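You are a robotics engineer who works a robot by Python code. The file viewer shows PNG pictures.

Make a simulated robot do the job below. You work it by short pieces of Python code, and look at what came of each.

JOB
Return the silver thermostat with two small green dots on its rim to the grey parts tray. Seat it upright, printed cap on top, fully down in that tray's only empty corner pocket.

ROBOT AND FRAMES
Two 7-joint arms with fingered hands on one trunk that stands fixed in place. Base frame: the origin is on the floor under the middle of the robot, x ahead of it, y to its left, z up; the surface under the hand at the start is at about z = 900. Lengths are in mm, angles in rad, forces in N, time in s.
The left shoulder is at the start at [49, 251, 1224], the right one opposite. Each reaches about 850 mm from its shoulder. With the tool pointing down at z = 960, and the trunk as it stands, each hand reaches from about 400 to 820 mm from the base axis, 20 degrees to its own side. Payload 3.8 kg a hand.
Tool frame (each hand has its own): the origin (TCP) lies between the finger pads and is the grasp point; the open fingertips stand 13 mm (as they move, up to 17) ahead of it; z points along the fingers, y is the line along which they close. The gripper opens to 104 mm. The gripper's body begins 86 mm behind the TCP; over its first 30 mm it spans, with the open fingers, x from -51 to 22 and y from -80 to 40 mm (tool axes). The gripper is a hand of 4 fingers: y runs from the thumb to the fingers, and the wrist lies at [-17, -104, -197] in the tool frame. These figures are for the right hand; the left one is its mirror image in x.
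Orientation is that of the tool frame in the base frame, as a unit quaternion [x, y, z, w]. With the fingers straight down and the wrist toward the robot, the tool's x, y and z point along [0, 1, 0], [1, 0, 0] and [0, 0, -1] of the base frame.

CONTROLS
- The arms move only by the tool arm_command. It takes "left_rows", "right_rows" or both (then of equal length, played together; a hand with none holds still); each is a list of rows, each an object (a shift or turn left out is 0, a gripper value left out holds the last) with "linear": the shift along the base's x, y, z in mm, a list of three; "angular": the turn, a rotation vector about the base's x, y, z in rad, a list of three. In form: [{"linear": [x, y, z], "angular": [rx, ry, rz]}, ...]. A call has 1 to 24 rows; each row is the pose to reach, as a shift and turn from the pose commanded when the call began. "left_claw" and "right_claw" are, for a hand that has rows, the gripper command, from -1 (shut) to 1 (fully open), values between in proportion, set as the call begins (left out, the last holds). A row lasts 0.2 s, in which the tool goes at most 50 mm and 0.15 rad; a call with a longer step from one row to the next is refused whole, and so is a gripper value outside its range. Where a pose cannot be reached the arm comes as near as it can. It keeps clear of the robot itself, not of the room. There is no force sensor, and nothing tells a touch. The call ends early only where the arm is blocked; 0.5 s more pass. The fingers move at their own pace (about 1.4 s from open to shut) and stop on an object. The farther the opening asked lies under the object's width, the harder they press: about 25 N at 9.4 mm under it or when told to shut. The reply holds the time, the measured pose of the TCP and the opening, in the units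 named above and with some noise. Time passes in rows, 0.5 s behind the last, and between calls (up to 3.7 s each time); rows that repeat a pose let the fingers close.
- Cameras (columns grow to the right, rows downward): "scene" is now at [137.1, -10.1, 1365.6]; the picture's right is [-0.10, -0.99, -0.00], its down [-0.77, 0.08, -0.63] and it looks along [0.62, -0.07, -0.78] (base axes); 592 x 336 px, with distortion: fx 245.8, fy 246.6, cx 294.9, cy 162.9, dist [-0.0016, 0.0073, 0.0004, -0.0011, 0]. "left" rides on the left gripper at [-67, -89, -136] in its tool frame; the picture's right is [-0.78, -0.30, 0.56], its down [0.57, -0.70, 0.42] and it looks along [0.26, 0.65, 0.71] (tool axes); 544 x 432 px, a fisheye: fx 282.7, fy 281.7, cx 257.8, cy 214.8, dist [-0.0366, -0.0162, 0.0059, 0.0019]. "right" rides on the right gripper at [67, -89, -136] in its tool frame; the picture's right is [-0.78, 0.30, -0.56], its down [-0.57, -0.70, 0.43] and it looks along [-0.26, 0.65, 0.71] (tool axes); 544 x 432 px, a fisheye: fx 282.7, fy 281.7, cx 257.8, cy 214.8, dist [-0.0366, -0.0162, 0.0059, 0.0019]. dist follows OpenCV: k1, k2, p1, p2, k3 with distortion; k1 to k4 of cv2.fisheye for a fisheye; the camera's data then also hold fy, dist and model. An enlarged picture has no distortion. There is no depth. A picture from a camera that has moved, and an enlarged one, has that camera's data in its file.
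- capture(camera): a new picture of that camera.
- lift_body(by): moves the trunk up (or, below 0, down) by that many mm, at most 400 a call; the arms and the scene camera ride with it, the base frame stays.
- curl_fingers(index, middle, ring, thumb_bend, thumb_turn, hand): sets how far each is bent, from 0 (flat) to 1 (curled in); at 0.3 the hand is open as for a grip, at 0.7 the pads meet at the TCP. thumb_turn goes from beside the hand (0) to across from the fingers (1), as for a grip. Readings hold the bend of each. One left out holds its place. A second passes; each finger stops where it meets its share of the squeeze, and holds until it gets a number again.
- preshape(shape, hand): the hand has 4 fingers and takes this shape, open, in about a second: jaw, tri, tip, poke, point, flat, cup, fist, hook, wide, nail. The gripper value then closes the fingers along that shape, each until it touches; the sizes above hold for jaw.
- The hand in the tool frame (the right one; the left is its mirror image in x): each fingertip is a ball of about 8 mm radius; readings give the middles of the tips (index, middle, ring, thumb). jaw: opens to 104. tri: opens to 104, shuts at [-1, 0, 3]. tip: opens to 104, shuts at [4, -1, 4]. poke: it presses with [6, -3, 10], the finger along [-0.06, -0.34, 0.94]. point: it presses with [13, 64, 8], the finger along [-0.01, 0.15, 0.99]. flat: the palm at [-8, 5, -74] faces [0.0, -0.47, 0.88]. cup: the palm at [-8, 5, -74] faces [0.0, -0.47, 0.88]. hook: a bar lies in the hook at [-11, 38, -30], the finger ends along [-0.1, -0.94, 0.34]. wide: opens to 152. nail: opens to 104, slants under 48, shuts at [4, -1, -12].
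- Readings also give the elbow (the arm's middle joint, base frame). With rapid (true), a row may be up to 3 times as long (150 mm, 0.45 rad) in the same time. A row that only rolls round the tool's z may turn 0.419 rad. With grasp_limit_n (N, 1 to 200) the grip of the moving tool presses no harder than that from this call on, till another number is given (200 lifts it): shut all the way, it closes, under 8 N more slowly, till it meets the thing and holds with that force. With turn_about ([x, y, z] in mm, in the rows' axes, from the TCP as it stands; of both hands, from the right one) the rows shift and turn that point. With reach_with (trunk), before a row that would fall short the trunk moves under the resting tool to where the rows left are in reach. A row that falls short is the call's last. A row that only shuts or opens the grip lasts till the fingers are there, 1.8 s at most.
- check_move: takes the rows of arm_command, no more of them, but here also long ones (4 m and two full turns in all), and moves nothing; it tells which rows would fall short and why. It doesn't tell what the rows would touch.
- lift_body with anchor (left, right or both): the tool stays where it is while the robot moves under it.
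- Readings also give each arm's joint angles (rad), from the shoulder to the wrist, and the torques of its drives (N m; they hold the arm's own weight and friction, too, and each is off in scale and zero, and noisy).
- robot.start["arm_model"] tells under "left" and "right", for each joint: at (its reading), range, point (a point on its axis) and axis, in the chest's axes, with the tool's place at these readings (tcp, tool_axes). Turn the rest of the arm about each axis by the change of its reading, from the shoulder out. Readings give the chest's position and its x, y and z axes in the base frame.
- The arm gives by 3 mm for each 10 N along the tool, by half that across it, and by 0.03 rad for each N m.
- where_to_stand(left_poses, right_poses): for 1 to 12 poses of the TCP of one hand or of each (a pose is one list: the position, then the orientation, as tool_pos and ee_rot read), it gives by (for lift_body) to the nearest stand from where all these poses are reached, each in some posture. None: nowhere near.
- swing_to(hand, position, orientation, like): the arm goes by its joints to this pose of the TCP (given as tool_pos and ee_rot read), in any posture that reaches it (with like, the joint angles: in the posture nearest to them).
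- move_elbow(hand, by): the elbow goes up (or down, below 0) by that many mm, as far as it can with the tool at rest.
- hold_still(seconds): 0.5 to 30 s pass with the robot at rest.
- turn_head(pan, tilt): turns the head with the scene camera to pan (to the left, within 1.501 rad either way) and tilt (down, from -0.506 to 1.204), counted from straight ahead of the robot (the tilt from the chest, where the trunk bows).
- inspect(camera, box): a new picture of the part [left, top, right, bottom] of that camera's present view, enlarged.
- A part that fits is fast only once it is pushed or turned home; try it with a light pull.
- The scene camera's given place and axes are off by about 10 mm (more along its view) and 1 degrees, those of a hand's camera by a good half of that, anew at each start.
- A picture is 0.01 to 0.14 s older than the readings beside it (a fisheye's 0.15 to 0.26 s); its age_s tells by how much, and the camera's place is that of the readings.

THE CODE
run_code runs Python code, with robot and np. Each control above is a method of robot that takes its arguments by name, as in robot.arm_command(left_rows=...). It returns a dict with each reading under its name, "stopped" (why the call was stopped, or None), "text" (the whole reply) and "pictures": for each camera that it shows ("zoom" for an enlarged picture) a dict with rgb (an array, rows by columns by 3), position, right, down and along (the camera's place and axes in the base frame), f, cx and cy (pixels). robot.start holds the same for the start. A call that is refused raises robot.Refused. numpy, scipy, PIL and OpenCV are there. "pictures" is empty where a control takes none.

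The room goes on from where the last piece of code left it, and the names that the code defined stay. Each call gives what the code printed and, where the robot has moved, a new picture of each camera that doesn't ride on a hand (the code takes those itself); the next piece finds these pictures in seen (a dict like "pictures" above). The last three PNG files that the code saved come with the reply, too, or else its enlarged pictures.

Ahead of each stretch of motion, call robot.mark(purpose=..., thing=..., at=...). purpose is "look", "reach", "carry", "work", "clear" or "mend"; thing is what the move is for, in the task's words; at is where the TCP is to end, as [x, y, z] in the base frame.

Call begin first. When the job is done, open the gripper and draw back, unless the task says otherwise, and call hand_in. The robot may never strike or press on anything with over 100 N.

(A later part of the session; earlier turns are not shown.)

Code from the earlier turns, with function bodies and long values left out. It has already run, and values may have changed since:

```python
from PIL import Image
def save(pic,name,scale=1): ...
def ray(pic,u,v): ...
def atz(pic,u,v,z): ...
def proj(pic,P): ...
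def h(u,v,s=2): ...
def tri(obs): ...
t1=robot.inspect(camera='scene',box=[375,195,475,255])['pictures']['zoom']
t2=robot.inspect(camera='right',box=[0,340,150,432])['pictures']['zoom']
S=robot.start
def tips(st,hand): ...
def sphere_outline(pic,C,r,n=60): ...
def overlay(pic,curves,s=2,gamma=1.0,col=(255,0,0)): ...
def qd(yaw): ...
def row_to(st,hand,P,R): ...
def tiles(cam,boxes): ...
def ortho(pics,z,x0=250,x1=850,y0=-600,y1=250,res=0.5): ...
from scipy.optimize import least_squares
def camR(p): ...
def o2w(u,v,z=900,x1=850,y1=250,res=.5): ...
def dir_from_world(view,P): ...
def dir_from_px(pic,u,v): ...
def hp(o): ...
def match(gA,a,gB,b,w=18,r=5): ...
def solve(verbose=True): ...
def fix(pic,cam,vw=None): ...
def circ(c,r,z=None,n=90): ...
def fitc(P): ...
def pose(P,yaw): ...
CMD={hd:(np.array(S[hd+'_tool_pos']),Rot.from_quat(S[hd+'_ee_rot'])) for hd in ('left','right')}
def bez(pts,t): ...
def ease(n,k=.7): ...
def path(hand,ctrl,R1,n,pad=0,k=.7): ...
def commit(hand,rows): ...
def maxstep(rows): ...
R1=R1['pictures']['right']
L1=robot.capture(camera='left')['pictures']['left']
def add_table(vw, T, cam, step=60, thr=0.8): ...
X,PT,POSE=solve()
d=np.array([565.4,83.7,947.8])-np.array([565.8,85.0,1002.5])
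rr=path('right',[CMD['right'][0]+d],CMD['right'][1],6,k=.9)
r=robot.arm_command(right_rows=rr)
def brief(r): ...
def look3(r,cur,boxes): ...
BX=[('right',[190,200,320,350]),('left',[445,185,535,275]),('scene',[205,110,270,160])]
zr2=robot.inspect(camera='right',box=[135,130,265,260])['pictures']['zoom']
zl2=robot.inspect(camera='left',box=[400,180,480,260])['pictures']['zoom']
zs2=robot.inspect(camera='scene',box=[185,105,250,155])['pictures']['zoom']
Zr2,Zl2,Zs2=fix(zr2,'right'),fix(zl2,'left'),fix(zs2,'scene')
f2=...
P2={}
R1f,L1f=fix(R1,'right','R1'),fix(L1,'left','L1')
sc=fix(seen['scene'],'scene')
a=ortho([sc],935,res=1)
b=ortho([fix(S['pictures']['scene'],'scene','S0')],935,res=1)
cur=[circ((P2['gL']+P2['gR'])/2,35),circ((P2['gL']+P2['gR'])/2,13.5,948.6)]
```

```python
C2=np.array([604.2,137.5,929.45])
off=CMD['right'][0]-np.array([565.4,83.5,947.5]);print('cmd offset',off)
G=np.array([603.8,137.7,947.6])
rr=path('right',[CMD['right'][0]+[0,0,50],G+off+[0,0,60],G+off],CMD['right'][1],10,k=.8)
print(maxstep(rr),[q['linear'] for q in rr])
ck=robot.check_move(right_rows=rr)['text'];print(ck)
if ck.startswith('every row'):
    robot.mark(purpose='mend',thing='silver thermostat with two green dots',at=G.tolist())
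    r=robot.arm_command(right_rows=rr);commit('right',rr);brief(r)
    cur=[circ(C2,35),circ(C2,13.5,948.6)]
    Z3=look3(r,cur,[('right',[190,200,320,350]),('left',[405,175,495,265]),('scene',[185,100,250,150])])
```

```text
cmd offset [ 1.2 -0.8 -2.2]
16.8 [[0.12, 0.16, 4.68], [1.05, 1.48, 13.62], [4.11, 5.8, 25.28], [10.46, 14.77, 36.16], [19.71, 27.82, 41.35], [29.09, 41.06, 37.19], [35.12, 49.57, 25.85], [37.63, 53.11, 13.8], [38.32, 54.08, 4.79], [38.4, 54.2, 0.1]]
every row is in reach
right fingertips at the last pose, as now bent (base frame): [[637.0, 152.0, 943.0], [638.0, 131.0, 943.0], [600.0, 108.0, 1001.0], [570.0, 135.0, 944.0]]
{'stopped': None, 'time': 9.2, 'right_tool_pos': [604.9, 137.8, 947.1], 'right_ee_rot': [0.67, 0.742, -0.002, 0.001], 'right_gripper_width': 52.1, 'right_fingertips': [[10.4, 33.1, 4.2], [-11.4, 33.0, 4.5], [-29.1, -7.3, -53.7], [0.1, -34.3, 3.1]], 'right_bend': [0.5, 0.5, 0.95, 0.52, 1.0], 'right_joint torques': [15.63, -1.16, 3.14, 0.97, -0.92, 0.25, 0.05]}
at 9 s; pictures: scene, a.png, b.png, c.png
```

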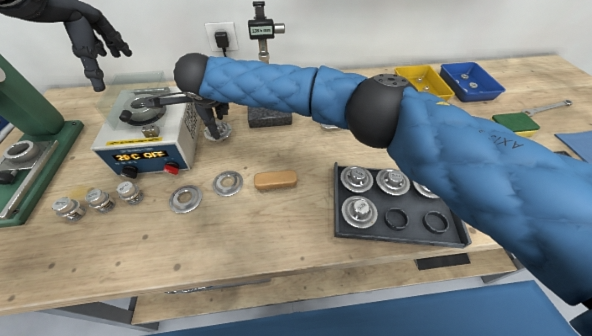

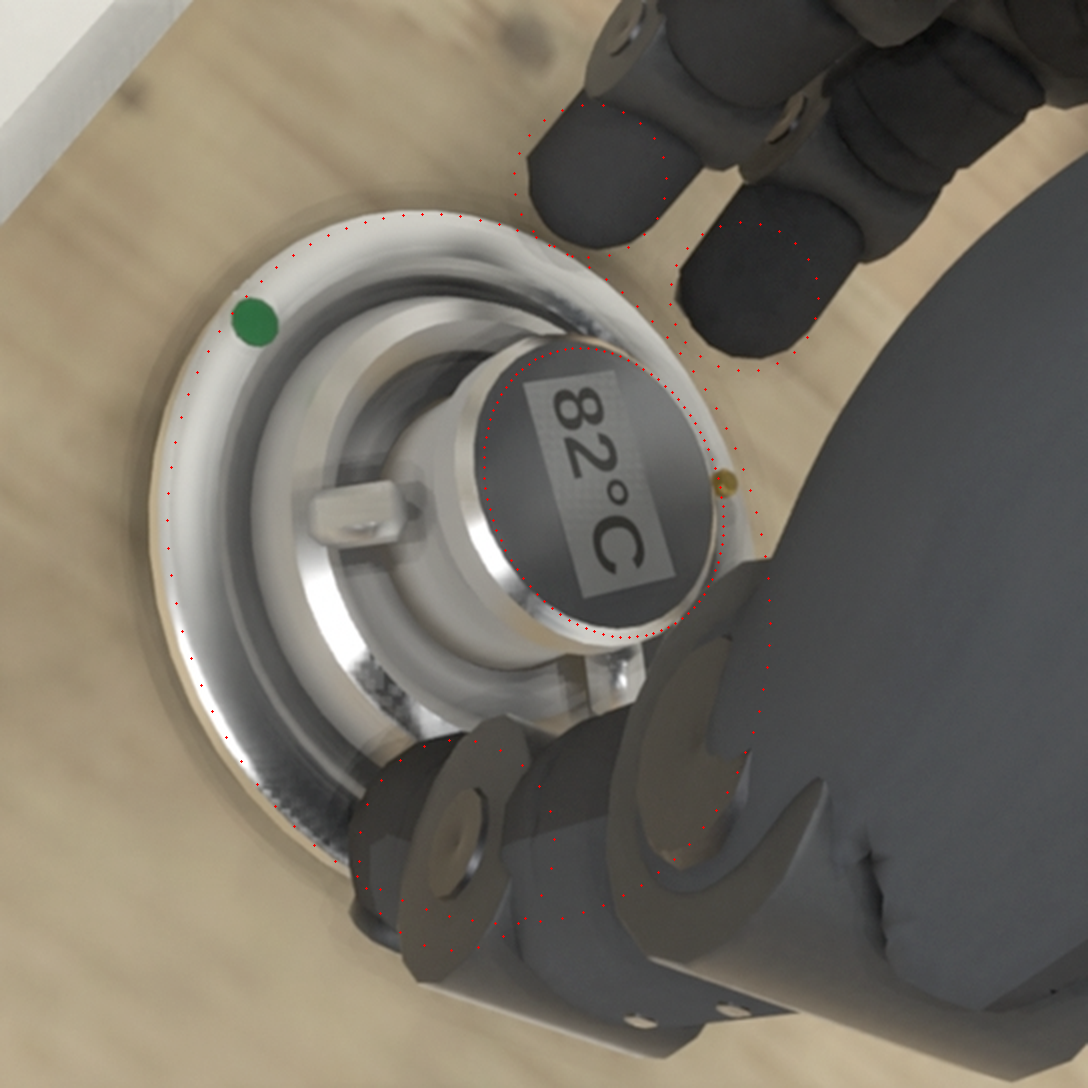

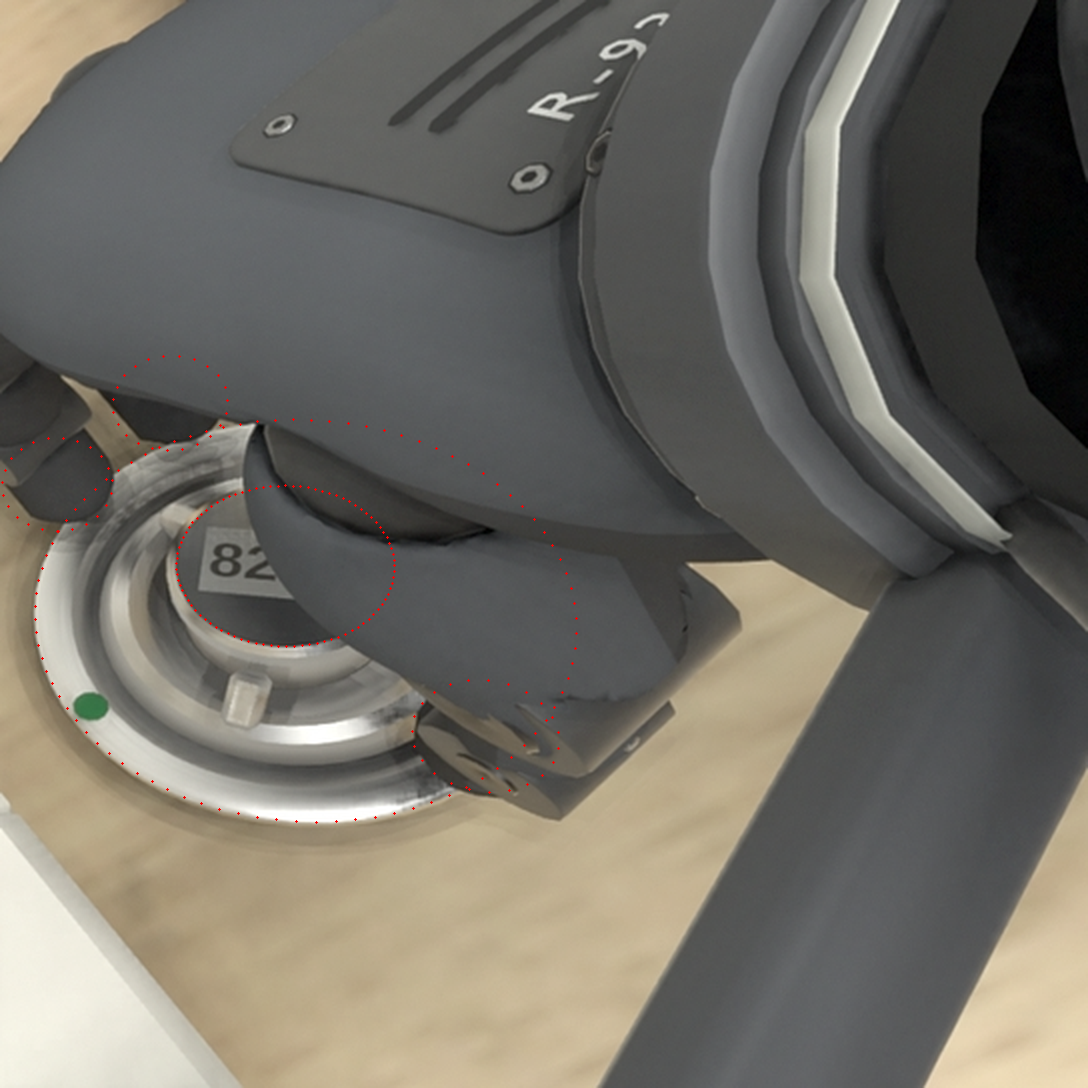

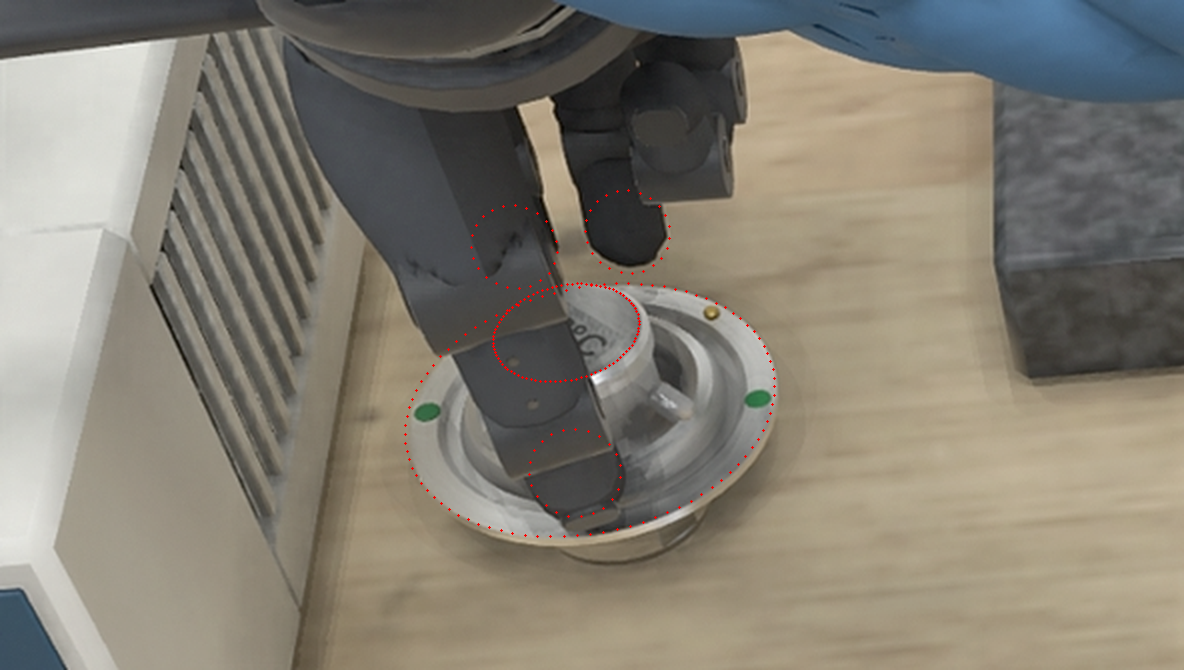

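```python
robot.mark(purpose='reach',thing='silver thermostat with two green dots',at=[604,137.7,947.7])
rr=[{'linear':[-0.8,0,0.5],'angular':[0,0,0]}]*5
r=robot.arm_command(right_rows=rr,right_claw=-1,grasp_limit_n=12);commit('right',rr);brief(r)
Z4=look3(r,cur,[('right',[190,200,320,350]),('left',[405,175,495,265]),('scene',[185,100,250,150])])
```

```text
{'stopped': None, 'time': 11.7, 'right_tool_pos': [604.4, 138.5, 948.4], 'right_ee_rot': [0.671, 0.742, -0.003, 0.0], 'right_gripper_width': 20.3, 'right_fingertips': [[8.3, 17.0, 4.4], [-10.9, 18.1, 4.1], [-30.0, -5.3, -62.5], [-1.3, -20.4, 2.8]], 'right_bend': [0.63, 0.63, 1.0, 0.61, 1.0], 'right_joint torques': [16.44, -1.81, 3.54, 0.65, -0.93, 0.43, 0.0]}
at 12 s; pictures: scene, a.png, b.png, c.png
```

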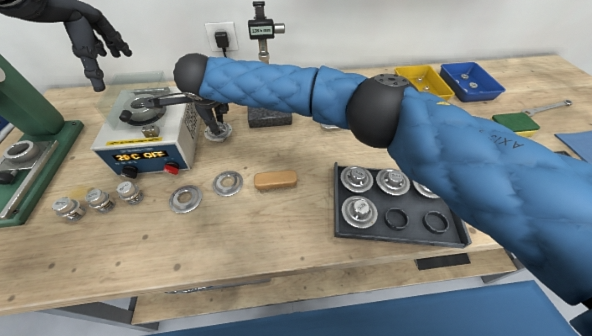

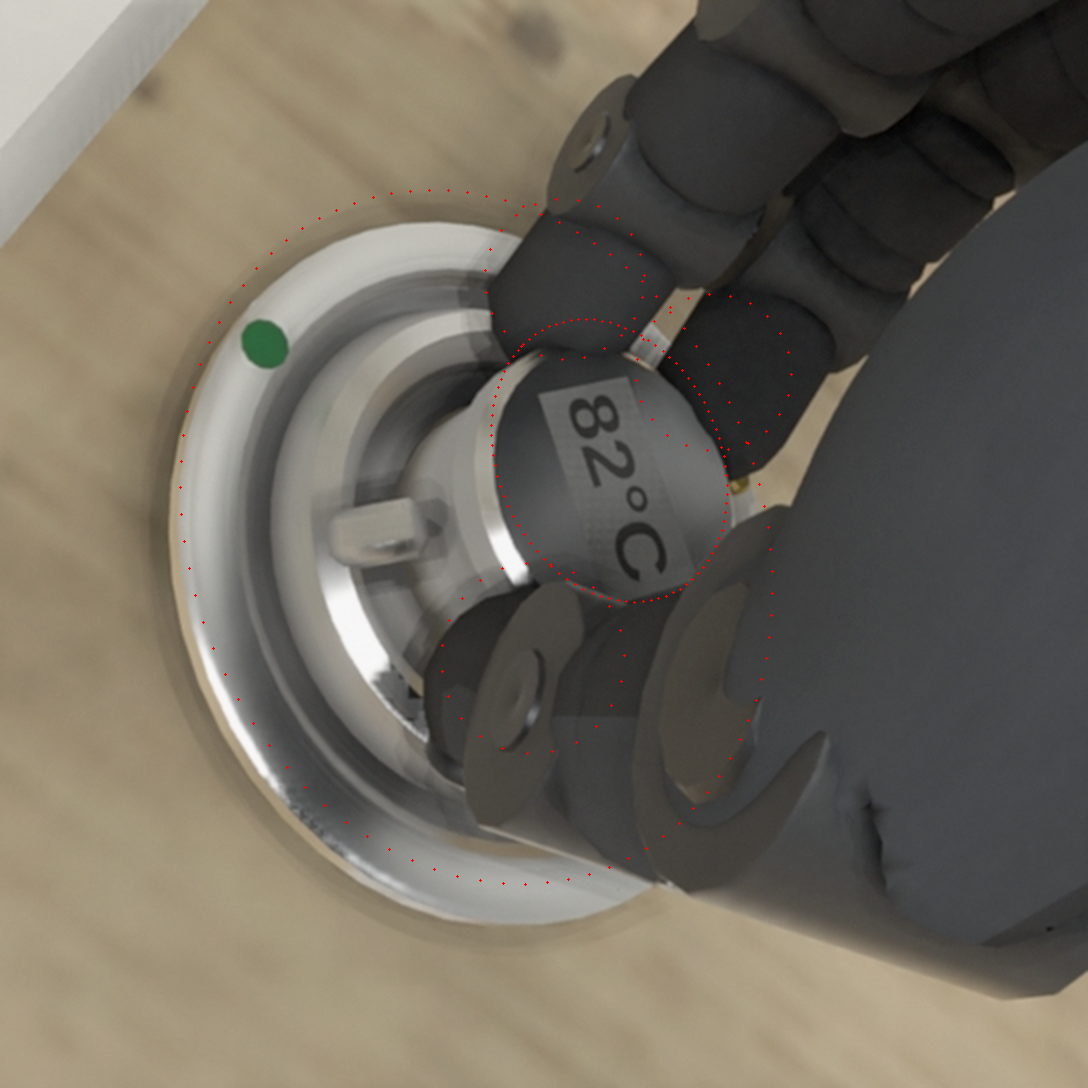

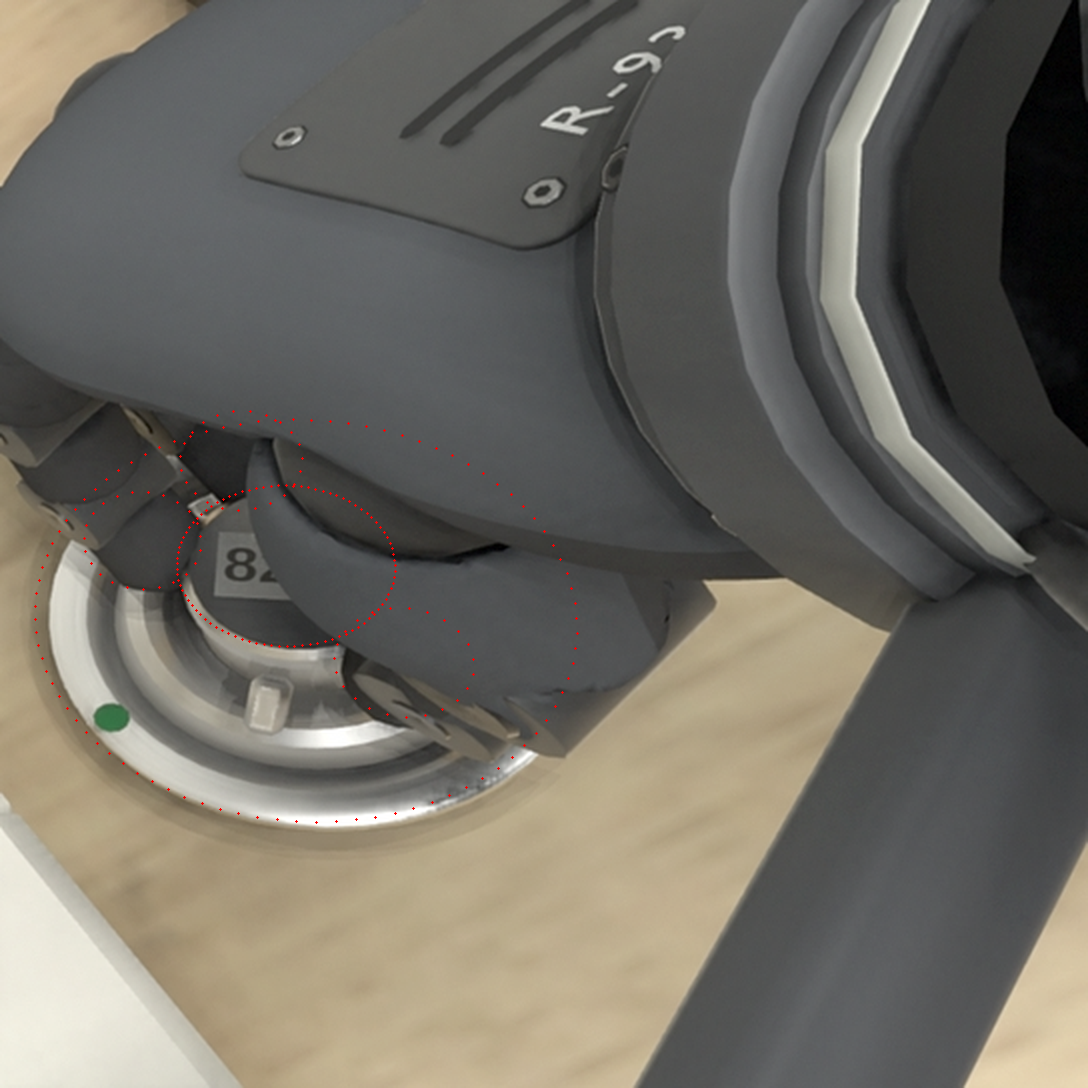

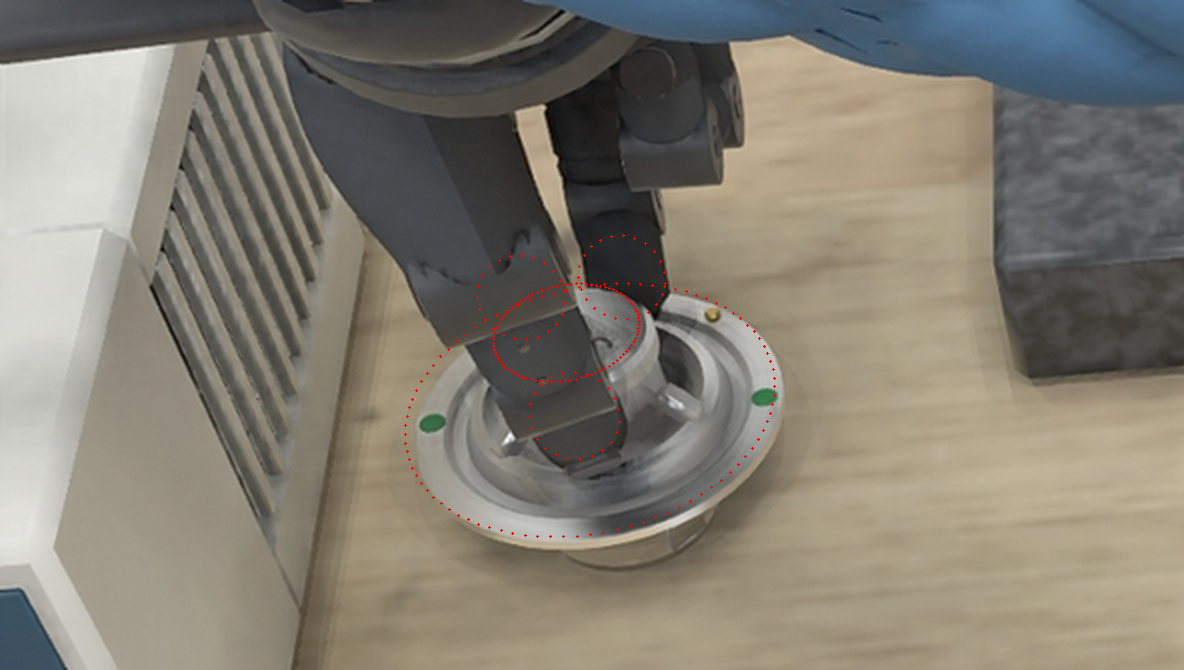

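```python
st4=r
robot.mark(purpose='carry',thing='silver thermostat with two green dots',at=[598,128,990])
P0=CMD['right'][0]
rr=path('right',[P0+[0,0,28],P0+[-6,-10,42]],CMD['right'][1],5,k=.8)
r=robot.arm_command(right_rows=rr);commit('right',rr);brief(r)
z5=robot.inspect(camera='right',box=[190,200,320,350])['pictures']['zoom'];save(z5,'a.png',2)
s5=robot.inspect(camera='scene',box=[185,90,260,145])['pictures']['zoom'];save(s5,'b.png',2)
T1=fix(t1,'scene','S0');T2=fix(t2,'right','R0')
for z in (918,920,922):
    print(z,'pocket inner S',fitc([atz(T1,*h(*q),z) for q in [(603,252),(680,186),(841,325),(765,394)]]),'R',fitc([atz(T2,*h(*q),z) for q in [(743,548),(783,591),(895,445),(862,411)]]))
```

```text
{'stopped': None, 'time': 13.2, 'right_tool_pos': [597.0, 128.0, 990.6], 'right_ee_rot': [0.671, 0.742, -0.002, 0.001], 'right_gripper_width': 20.3, 'right_fingertips': [[8.3, 17.0, 4.4], [-11.1, 16.4, 4.1], [-30.6, -3.6, -64.4], [-0.4, -19.6, 2.5]], 'right_bend': [0.62, 0.63, 1.0, 0.61, 1.0], 'right_joint torques': [16.4, -1.57, 4.39, -0.06, -0.85, 0.42, -0.01]}
918 pocket inner S (array([ 300.46, -314.86]), np.float64(20.01), np.float64(0.02)) R (array([ 299.57, -313.92]), np.float64(20.35), np.float64(0.25))
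920 pocket inner S (array([ 299.66, -313.51]), np.float64(19.92), np.float64(0.02)) R (array([ 300.1 , -313.57]), np.float64(20.24), np.float64(0.25))
922 pocket inner S (array([ 298.87, -312.17]), np.float64(19.83), np.float64(0.02)) R (array([ 300.63, -313.22]), np.float64(20.13), np.float64(0.25))
at 13 s; pictures: scene, a.png, b.png
```

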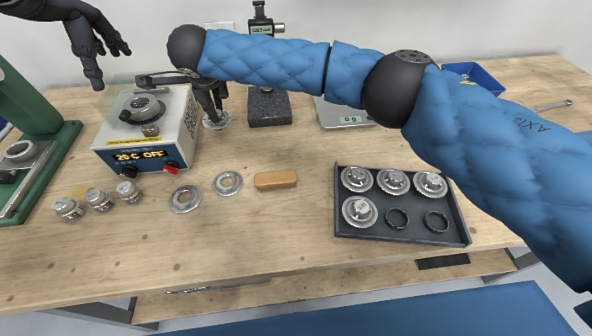

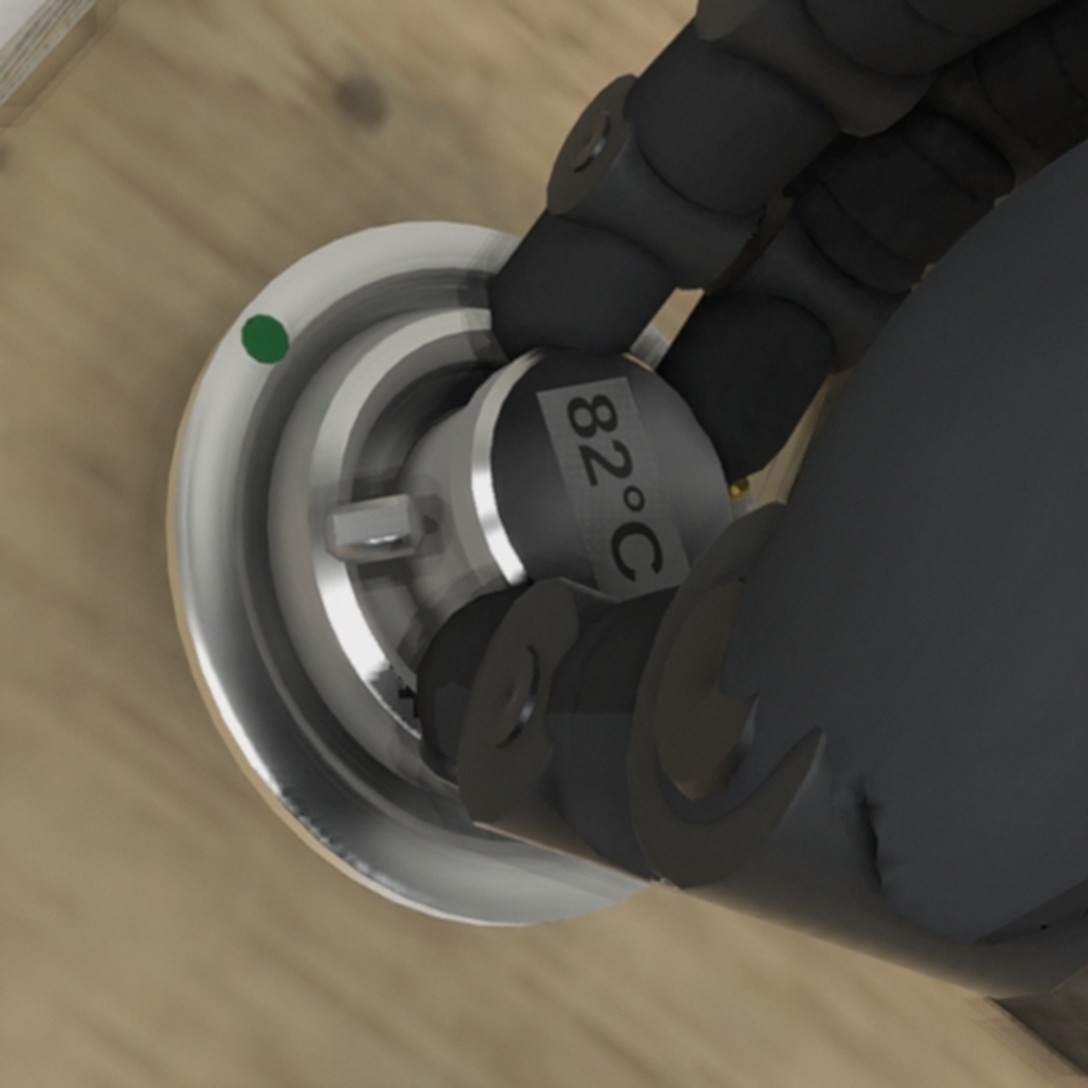

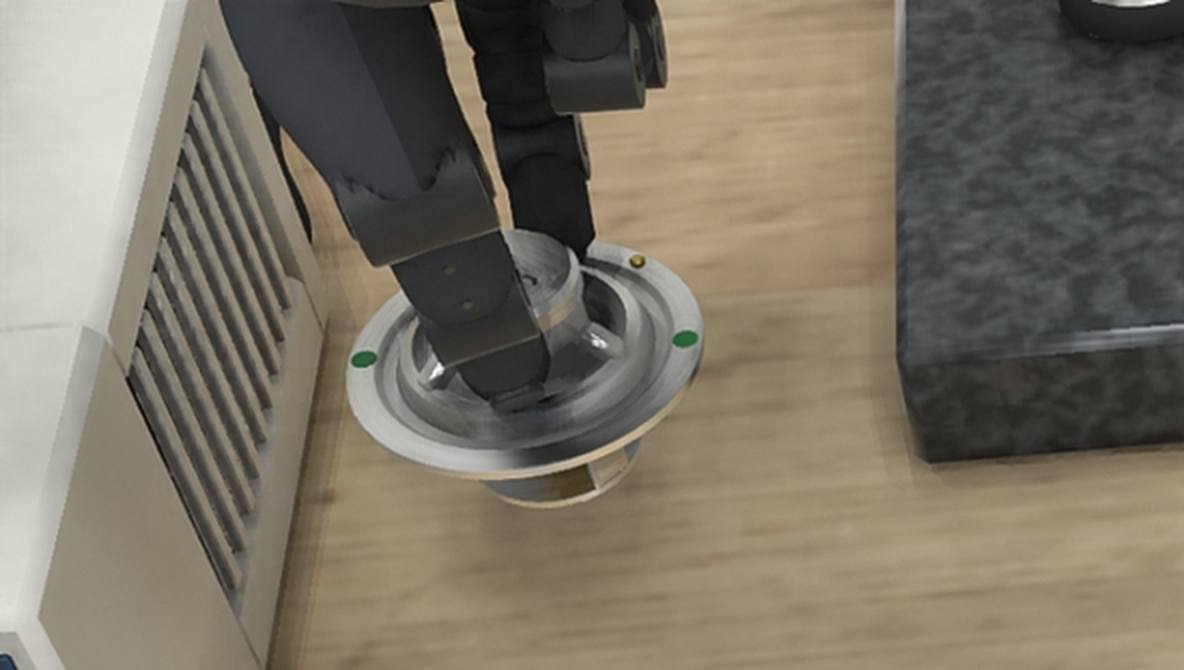

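```python
off=np.array([1.0,-0.5,-2.0])
E=np.array([298.8,-312,988.])
P0=CMD['right'][0]
rr=path('right',[P0+[-25,-40,50],[420,-130,1025],E+off+[5,10,65],E+off],qd(66),20,k=.8)
print(maxstep(rr));print(np.array([P0+q['linear'] for q in rr]).round())
dn=dict(rr[-1]);dn={'linear':(np.array(dn['linear'])+[0,0,-38]).tolist(),'angular':dn['angular']}
ck=robot.check_move(right_rows=rr+[dn])['text'];print(ck)
if ck.startswith('every row'):
    robot.mark(purpose='carry',thing='silver thermostat with two green dots',at=E.tolist())
    r=robot.arm_command(right_rows=rr);commit('right',rr);print(r['text'])
    z6=robot.inspect(camera='right',box=[160,200,340,400])['pictures']['zoom'];save(z6,'a.png',2)
    s6=robot.inspect(camera='scene',box=[390,165,510,250])['pictures']['zoom'];save(s6,'b.png',2)
```

```text
40.1
[[ 5.950e+02  1.220e+02  9.930e+02]
 [ 5.880e+02  1.120e+02  1.000e+03]
 [ 5.780e+02  9.700e+01  1.006e+03]
 [ 5.650e+02  7.800e+01  1.012e+03]
 [ 5.500e+02  5.500e+01  1.016e+03]
 [ 5.320e+02  2.900e+01  1.020e+03]
 [ 5.120e+02  1.000e+00  1.024e+03]
 [ 4.910e+02 -3.000e+01  1.026e+03]
 [ 4.690e+02 -6.300e+01  1.028e+03]
 [ 4.460e+02 -9.600e+01  1.029e+03]
 [ 4.230e+02 -1.290e+02  1.030e+03]
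 [ 4.010e+02 -1.610e+02  1.030e+03]
 [ 3.800e+02 -1.920e+02  1.029e+03]
 [ 3.600e+02 -2.210e+02  1.028e+03]
 [ 3.430e+02 -2.470e+02  1.024e+03]
 [ 3.270e+02 -2.700e+02  1.020e+03]
 [ 3.150e+02 -2.890e+02  1.013e+03]
 [ 3.060e+02 -3.030e+02  1.004e+03]
 [ 3.010e+02 -3.100e+02  9.940e+02]
 [ 3.000e+02 -3.120e+02  9.860e+02]]
every row is in reach
right fingertips at the last pose, as now bent (base frame): [[298.0, -292.0, 946.0], [316.0, -300.0, 946.0], [325.0, -327.0, 1014.0], [291.0, -329.0, 947.0]]
time: 18.3
left_tool_pos: [587.8, 285.6, 1123.9]
left_ee_rot: [0.706, 0.708, 0.0, -0.001]
left_gripper_width: 103.5
left_shape: jaw
left_bend: [0.3, 0.3, 0.3, 0.3, 0.98]
left_fingertips: [[-11.7, 58.6, 3.5], [10.7, 60.4, 3.9], [35.4, 59.5, 0.0], [0.0, -60.0, 1.3]]
left_joint angles: [1.131, 0.565, -0.412, 1.737, 0.689, -1.868, 0.456]
left_joint torques: [14.15, 3.47, 4.6, 2.63, -0.32, 0.8, -0.04]
left_elbow: [301.9, 412.6, 1106.1]
right_tool_pos: [299.0, -310.4, 987.6]
right_ee_rot: [0.21, 0.978, 0.0, 0.0]
right_gripper_width: 20.1
right_shape: tri
right_bend: [0.63, 0.63, 1.0, 0.61, 1.0]
right_fingertips: [[8.3, 17.0, 4.4], [-11.1, 16.4, 4.1], [-30.6, -3.6, -64.4], [-1.6, -20.3, 3.3]]
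right_joint angles: [1.375, 1.758, -1.475, 2.423, 1.841, -0.862, -0.635]
right_joint torques: [3.16, 4.19, 3.76, 0.0, 0.45, 0.76, 0.02]
right_elbow: [19.8, -574.9, 1232.5]
right joints allow a turn about the tool's z of: [0.175, -3.316]
trunk travel left (down, up): [-375.0, 381.0]
chest position: [33.5, -1.1, 1223.9]
chest axes: [[0.9968, 0.0, -0.0798], [0.0, 1.0, 0.0005], [0.0798, -0.0005, 0.9968]]
head pan, tilt: [-0.105, 0.89]
at 18 s; pictures: scene, a.png, b.png
```

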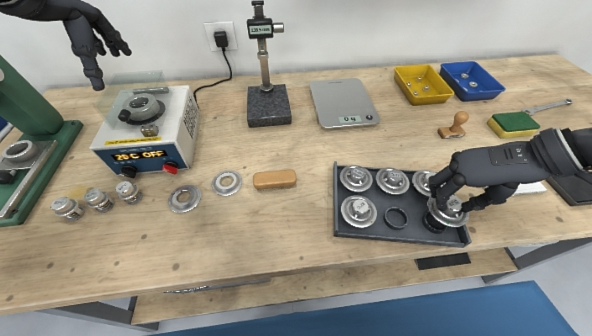

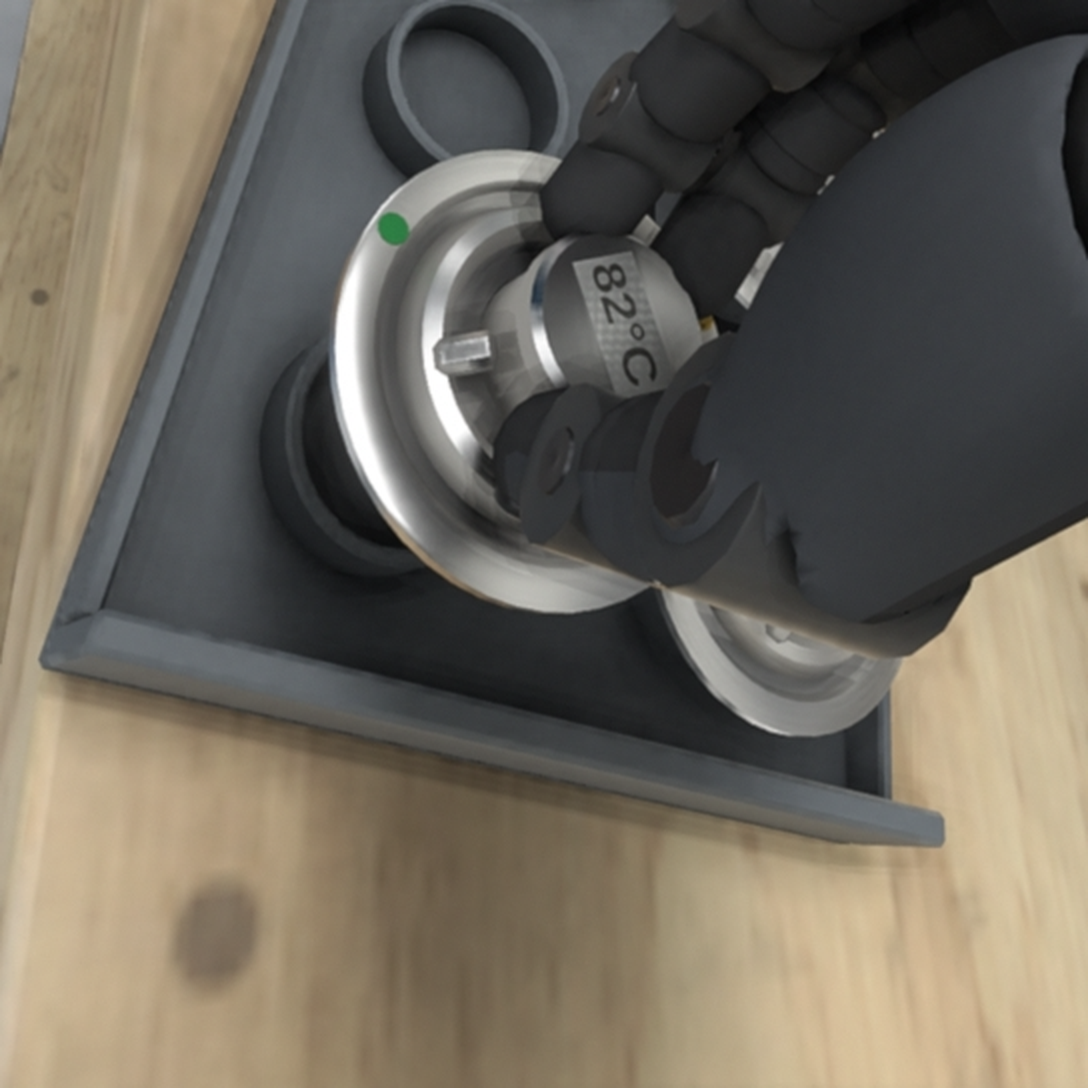

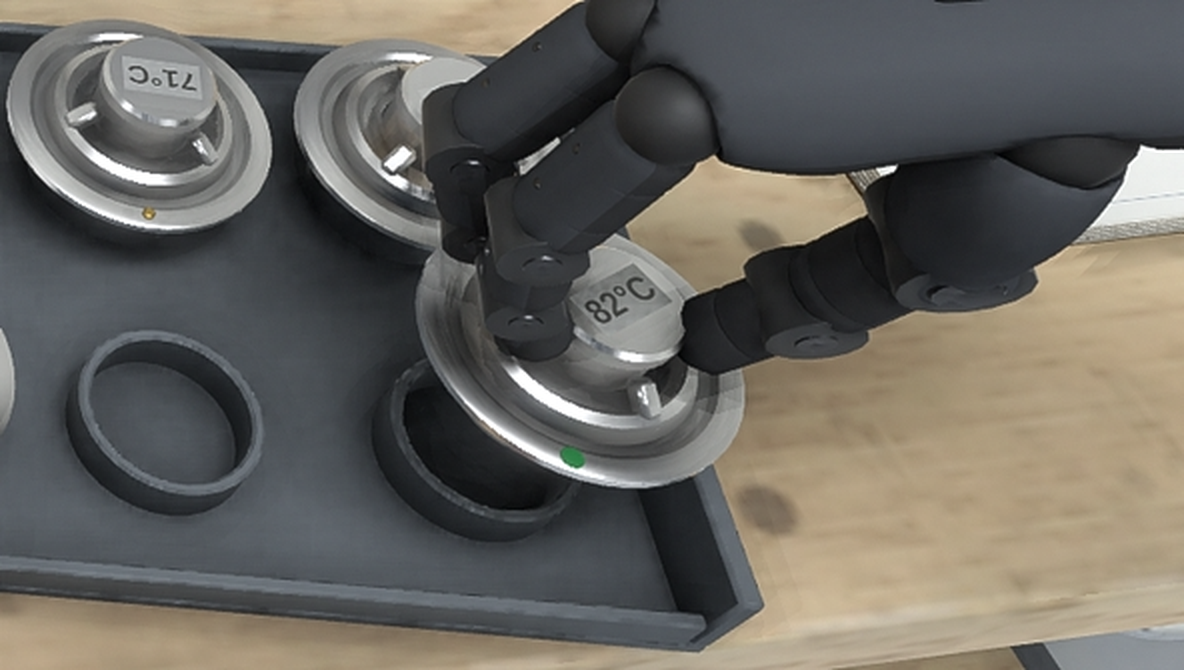

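```python
st6=r
Z6,S6=fix(z6,'right'),fix(s6,'scene')
zr=919.7
pk={'R':[(300,430),(312,480),(345,524),(385,545),(312,372)],'S':[(404,405),(420,452),(460,493),(510,512),(548,500)]}
pm={'R':[(402,60),(450,8),(556,115),(425,140),(520,42)],'S':[(92,385),(145,341),(251,425),(195,482),(115,450)]}
for nm,p in (('R',Z6),('S',S6)):
    print(nm,'corner',fitc([atz(p,*h(*q),zr) for q in pk[nm]]),'mid',fitc([atz(p,*h(*q),zr) for q in pm[nm]]))
print('knot',atz(Z6,*h(216,932),X[18]),atz(S6,*h(768,510),X[18]),PT['k8'])
g=tri([(Z6,h(393,229)),(S6,h(572,457))]);dg=tri([(Z6,h(637,331)),(S6,h(622,291))]);print(g,dg)
fl={'R':[(336,340),(350,270),(400,190),(490,150),(360,460),(420,550),(490,598),(560,612),(630,596)],'S':[(417,300),(440,375),(500,437),(570,473),(640,485),(710,465),(745,400),(680,275)]}
def fitflange(sets,c0):
    def res(x):
        n=np.array([x[3],x[4],1]);n/=np.linalg.norm(n);out=[]
        for p,qs in sets:
            for q in qs:
                o,d=ray(p,*h(*q));P=o+d*((x[:3]-o)@n)/(d@n);out.append(np.linalg.norm(P-x[:3])-35)
        return out
    s=least_squares(res,np.r_[c0,0,0]);return s.x,np.abs(s.fun).max()
x,e=fitflange([(Z6,fl['R']),(S6,fl['S'])],[300,-312,969]);print(x.round(3),e)
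for nm,p in (('R',Z6),('S',S6)): print(nm,fitc([atz(p,*h(*q),x[2]) for q in fl[nm]]))
PK=np.array([299.9,-313.6,zr])
cur=[circ(PK,20),circ(PK,22.5),circ(x[:3],35),circ(x[:3],13.5,x[2]+19.2)]
overlay(Z6,[proj(Z6,c) for c in cur],gamma=.7).save('a.png');overlay(S6,[proj(S6,c) for c in cur],gamma=.7).save('b.png')
```

```text
R corner (array([ 300.91, -311.85]), np.float64(20.63), np.float64(0.03)) mid (array([ 316.03, -238.76]), np.float64(19.46), np.float64(0.85))
S corner (array([ 299.97, -313.78]), np.float64(19.68), np.float64(0.67)) mid (array([ 316.4 , -237.03]), np.float64(19.71), np.float64(0.24))
knot [ 279.45720706 -385.98825943  901.5879873 ] [ 279.06040787 -387.37809942  901.5879873 ] [ 279.10323346 -387.41506883  901.58676623]
(array([ 272.9, -296.3,  969.7]), [0.0, 0.0]) (array([ 301.5, -313.4,  989.5]), [0.1, 0.1])
[ 3.00068e+02 -3.12656e+02  9.68819e+02  2.00000e-03  3.30000e-02] 0.5674882378726593
R (array([ 300.28, -312.64]), np.float64(34.86), np.float64(0.15))
S (array([ 300.35, -312.67]), np.float64(35.71), np.float64(0.44))
at 18 s; pictures: a.png, b.png
```

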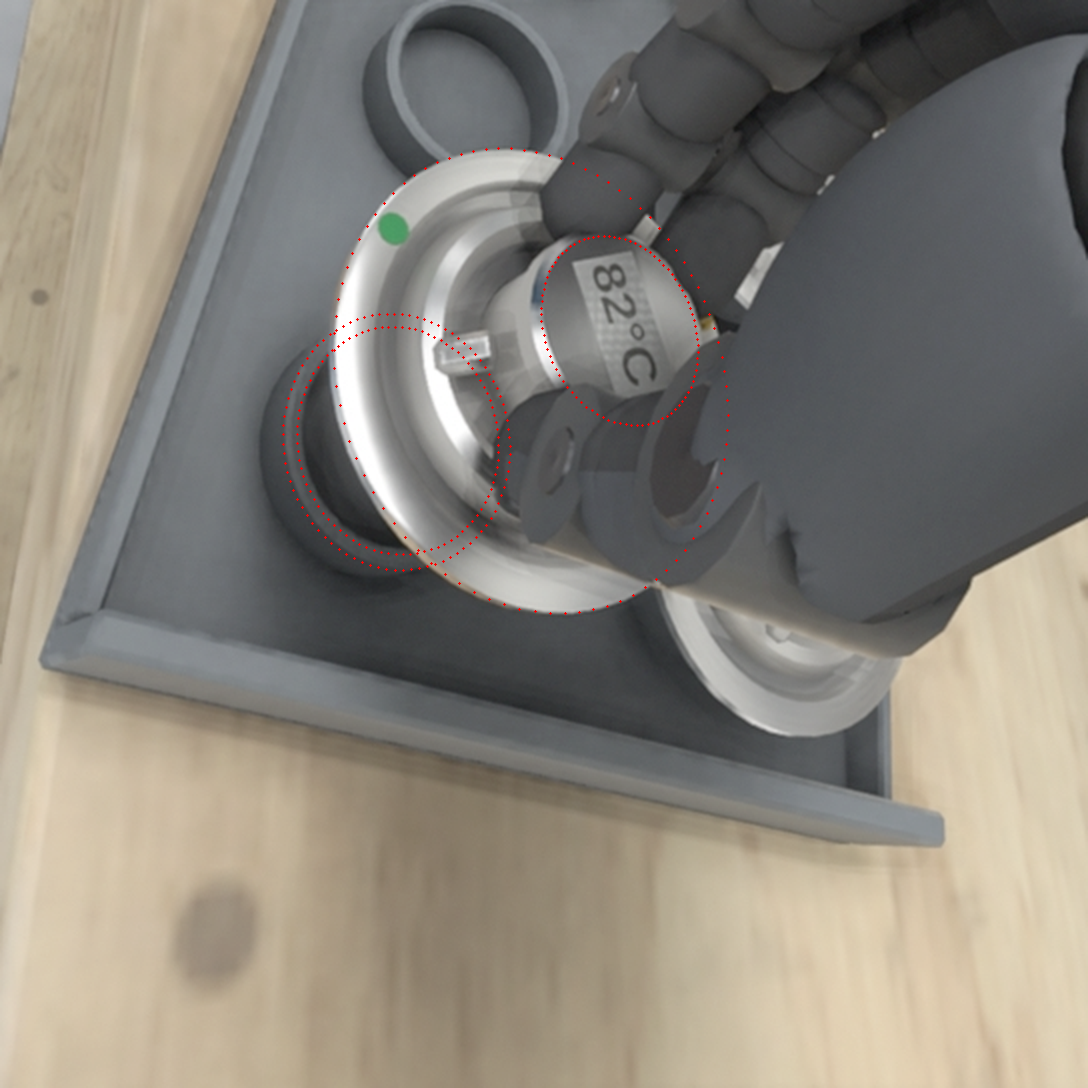

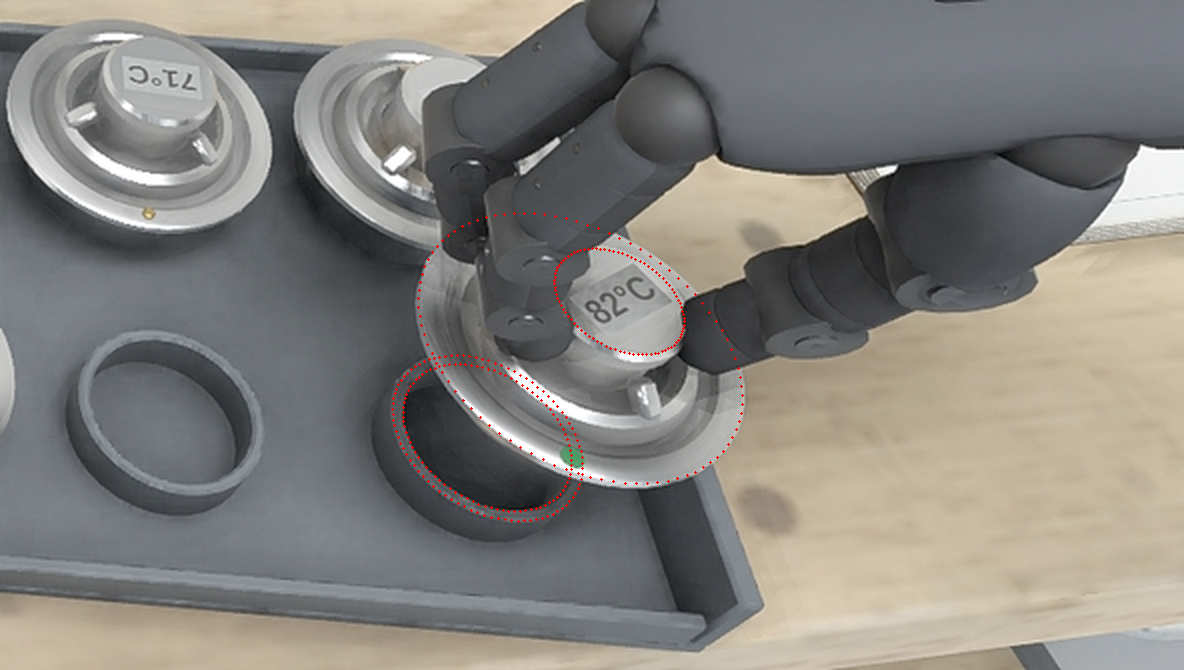

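```python
robot.mark(purpose='carry',thing='silver thermostat with two green dots',at=[298.9,-310.9,952.8])
zz=[-4,-11,-18,-24,-28.5,-31.5,-33.5,-34.8]
rr=[{'linear':[0,-0.4*min(1,(i+1)/3),z],'angular':[0,0,0]} for i,z in enumerate(zz)]
r=robot.arm_command(right_rows=rr);commit('right',rr);brief(r)
z7=robot.inspect(camera='right',box=[160,200,340,400])['pictures']['zoom']
s7=robot.inspect(camera='scene',box=[390,165,510,250])['pictures']['zoom']
Z7,S7=fix(z7,'right'),fix(s7,'scene')
cur=[circ(PK,35,934.7),circ(PK,13.5,953.9)]
overlay(Z7,[proj(Z7,c) for c in cur],gamma=.8).save('a.png');overlay(S7,[proj(S7,c) for c in cur],gamma=.8).save('b.png')
```

```text
{'stopped': None, 'time': 20.2, 'right_tool_pos': [298.7, -310.2, 951.9], 'right_ee_rot': [0.21, 0.978, 0.0, 0.0], 'right_gripper_width': 20.1, 'right_fingertips': [[8.3, 17.0, 4.4], [-11.1, 16.4, 4.1], [-30.6, -3.6, -64.4], [-1.6, -20.3, 3.3]], 'right_bend': [0.63, 0.63, 1.0, 0.61, 1.0], 'right_joint torques': [3.67, 4.32, 3.62, 0.52, 0.43, 0.73, 0.01]}
at 20 s; pictures: scene, a.png, b.png
```

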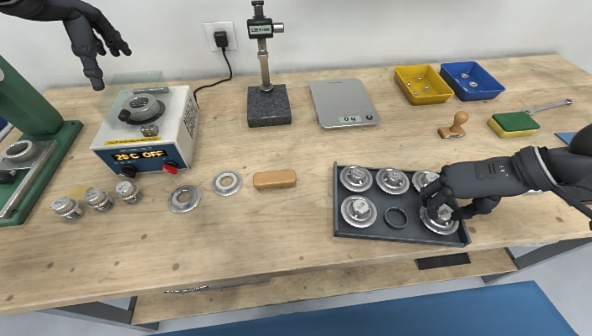

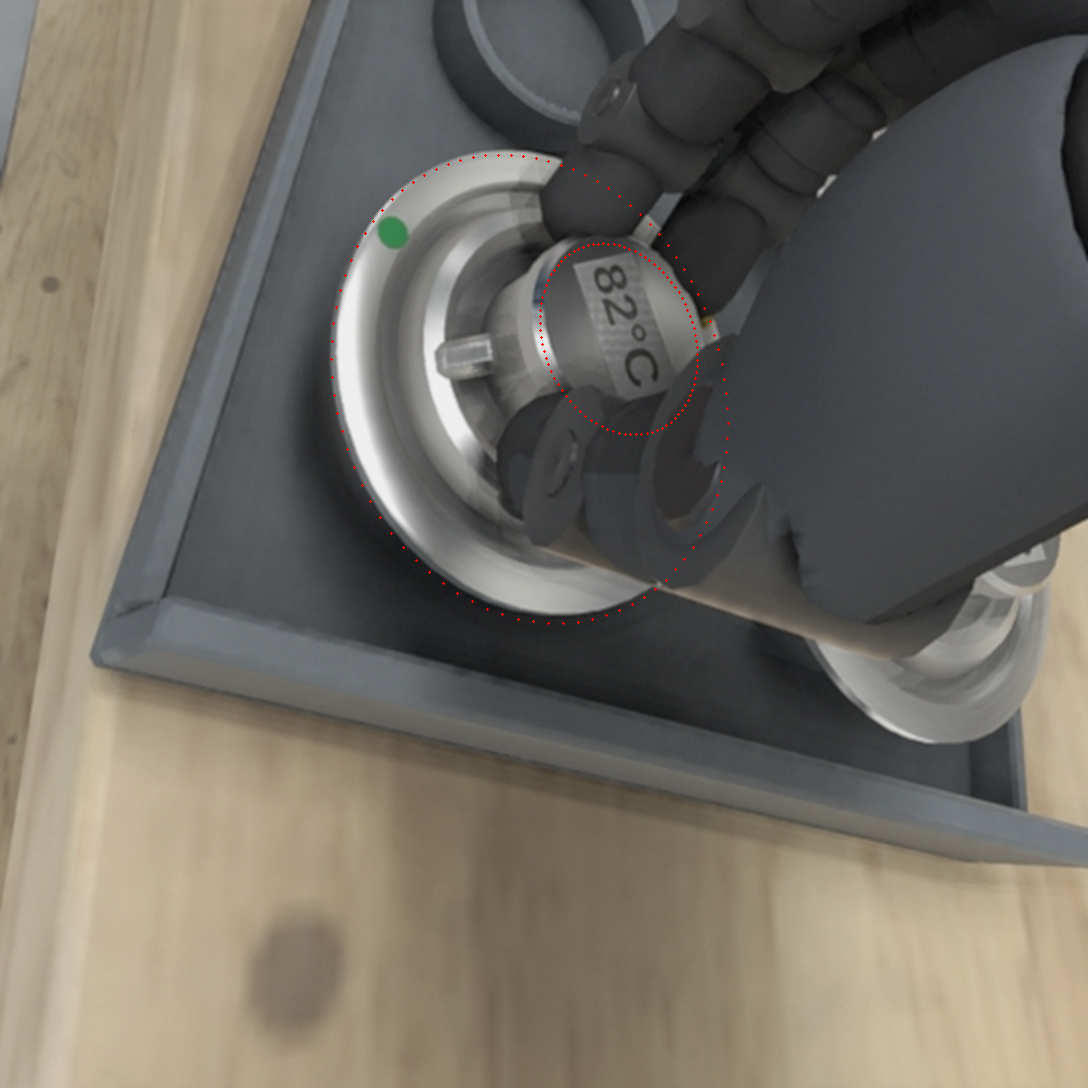

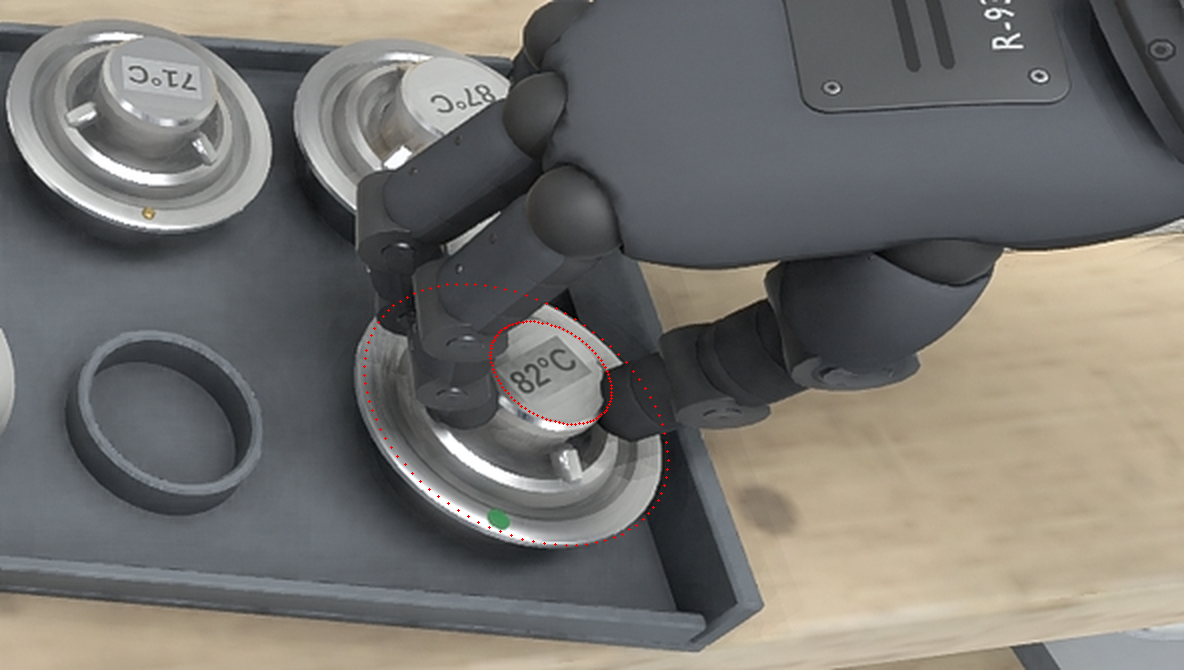

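```python
g=tri([(Z7,h(393,232)),(S7,h(498,519))]);dg=tri([(Z7,h(638,334)),(S7,h(545,364))]);print(g,dg)
if g[0][2]<936.2:
    robot.mark(purpose='clear',thing='silver thermostat with two green dots',at=[335,-335,1070])
    P0=CMD['right'][0]
    up=path('right',[P0+[0,0,70],P0+[36,-24,118]],CMD['right'][1],8,k=.8)
    ck=robot.check_move(right_rows=up)['text'];print(ck)
    r=robot.arm_command(right_rows=[{'linear':[0,0,0],'angular':[0,0,0]}],right_claw=0.0);brief(r)
    if ck.startswith('every row') and r['right_gripper_width']>42:
        r=robot.arm_command(right_rows=up);commit('right',up);brief(r)
    z8=robot.inspect(camera='right',box=[120,260,280,420])['pictures']['zoom'];save(z8,'a.png',2)
    s8=robot.inspect(camera='scene',box=[325,155,485,255])['pictures']['zoom'];save(s8,'b.png',2)
```

```text
(array([ 273.4, -296.1,  934.5]), [0.0, 0.0]) (array([ 302.1, -313.1,  954.3]), [0.2, 0.2])
every row is in reach
right fingertips at the last pose, as now bent (base frame): [[334.0, -316.0, 1067.0], [352.0, -324.0, 1067.0], [361.0, -351.0, 1135.0], [328.0, -354.0, 1068.0]]
{'stopped': None, 'time': 21.8, 'right_tool_pos': [298.8, -310.5, 951.7], 'right_ee_rot': [0.21, 0.978, 0.0, 0.0], 'right_gripper_width': 51.0, 'right_fingertips': [[10.1, 32.5, 5.0], [-11.5, 33.6, 4.6], [-29.9, -7.3, -54.7], [0.3, -34.4, 2.7]], 'right_bend': [0.5, 0.5, 0.95, 0.52, 1.0], 'right_joint torques': [3.6, 5.1, 3.53, 0.74, 0.42, 0.59, 0.01]}
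{'stopped': None, 'time': 23.8, 'right_tool_pos': [333.6, -334.8, 1073.2], 'right_ee_rot': [0.21, 0.978, 0.001, 0.0], 'right_gripper_width': 51.0, 'right_fingertips': [[10.1, 32.5, 5.0], [-11.5, 33.6, 4.6], [-29.9, -7.3, -54.7], [0.3, -34.4, 2.7]], 'right_bend': [0.5, 0.5, 0.95, 0.52, 1.0], 'right_joint torques': [4.76, 2.18, 4.07, -1.68, 0.43, 0.6, 0.01]}
at 24 s; pictures: scene, a.png, b.png
```

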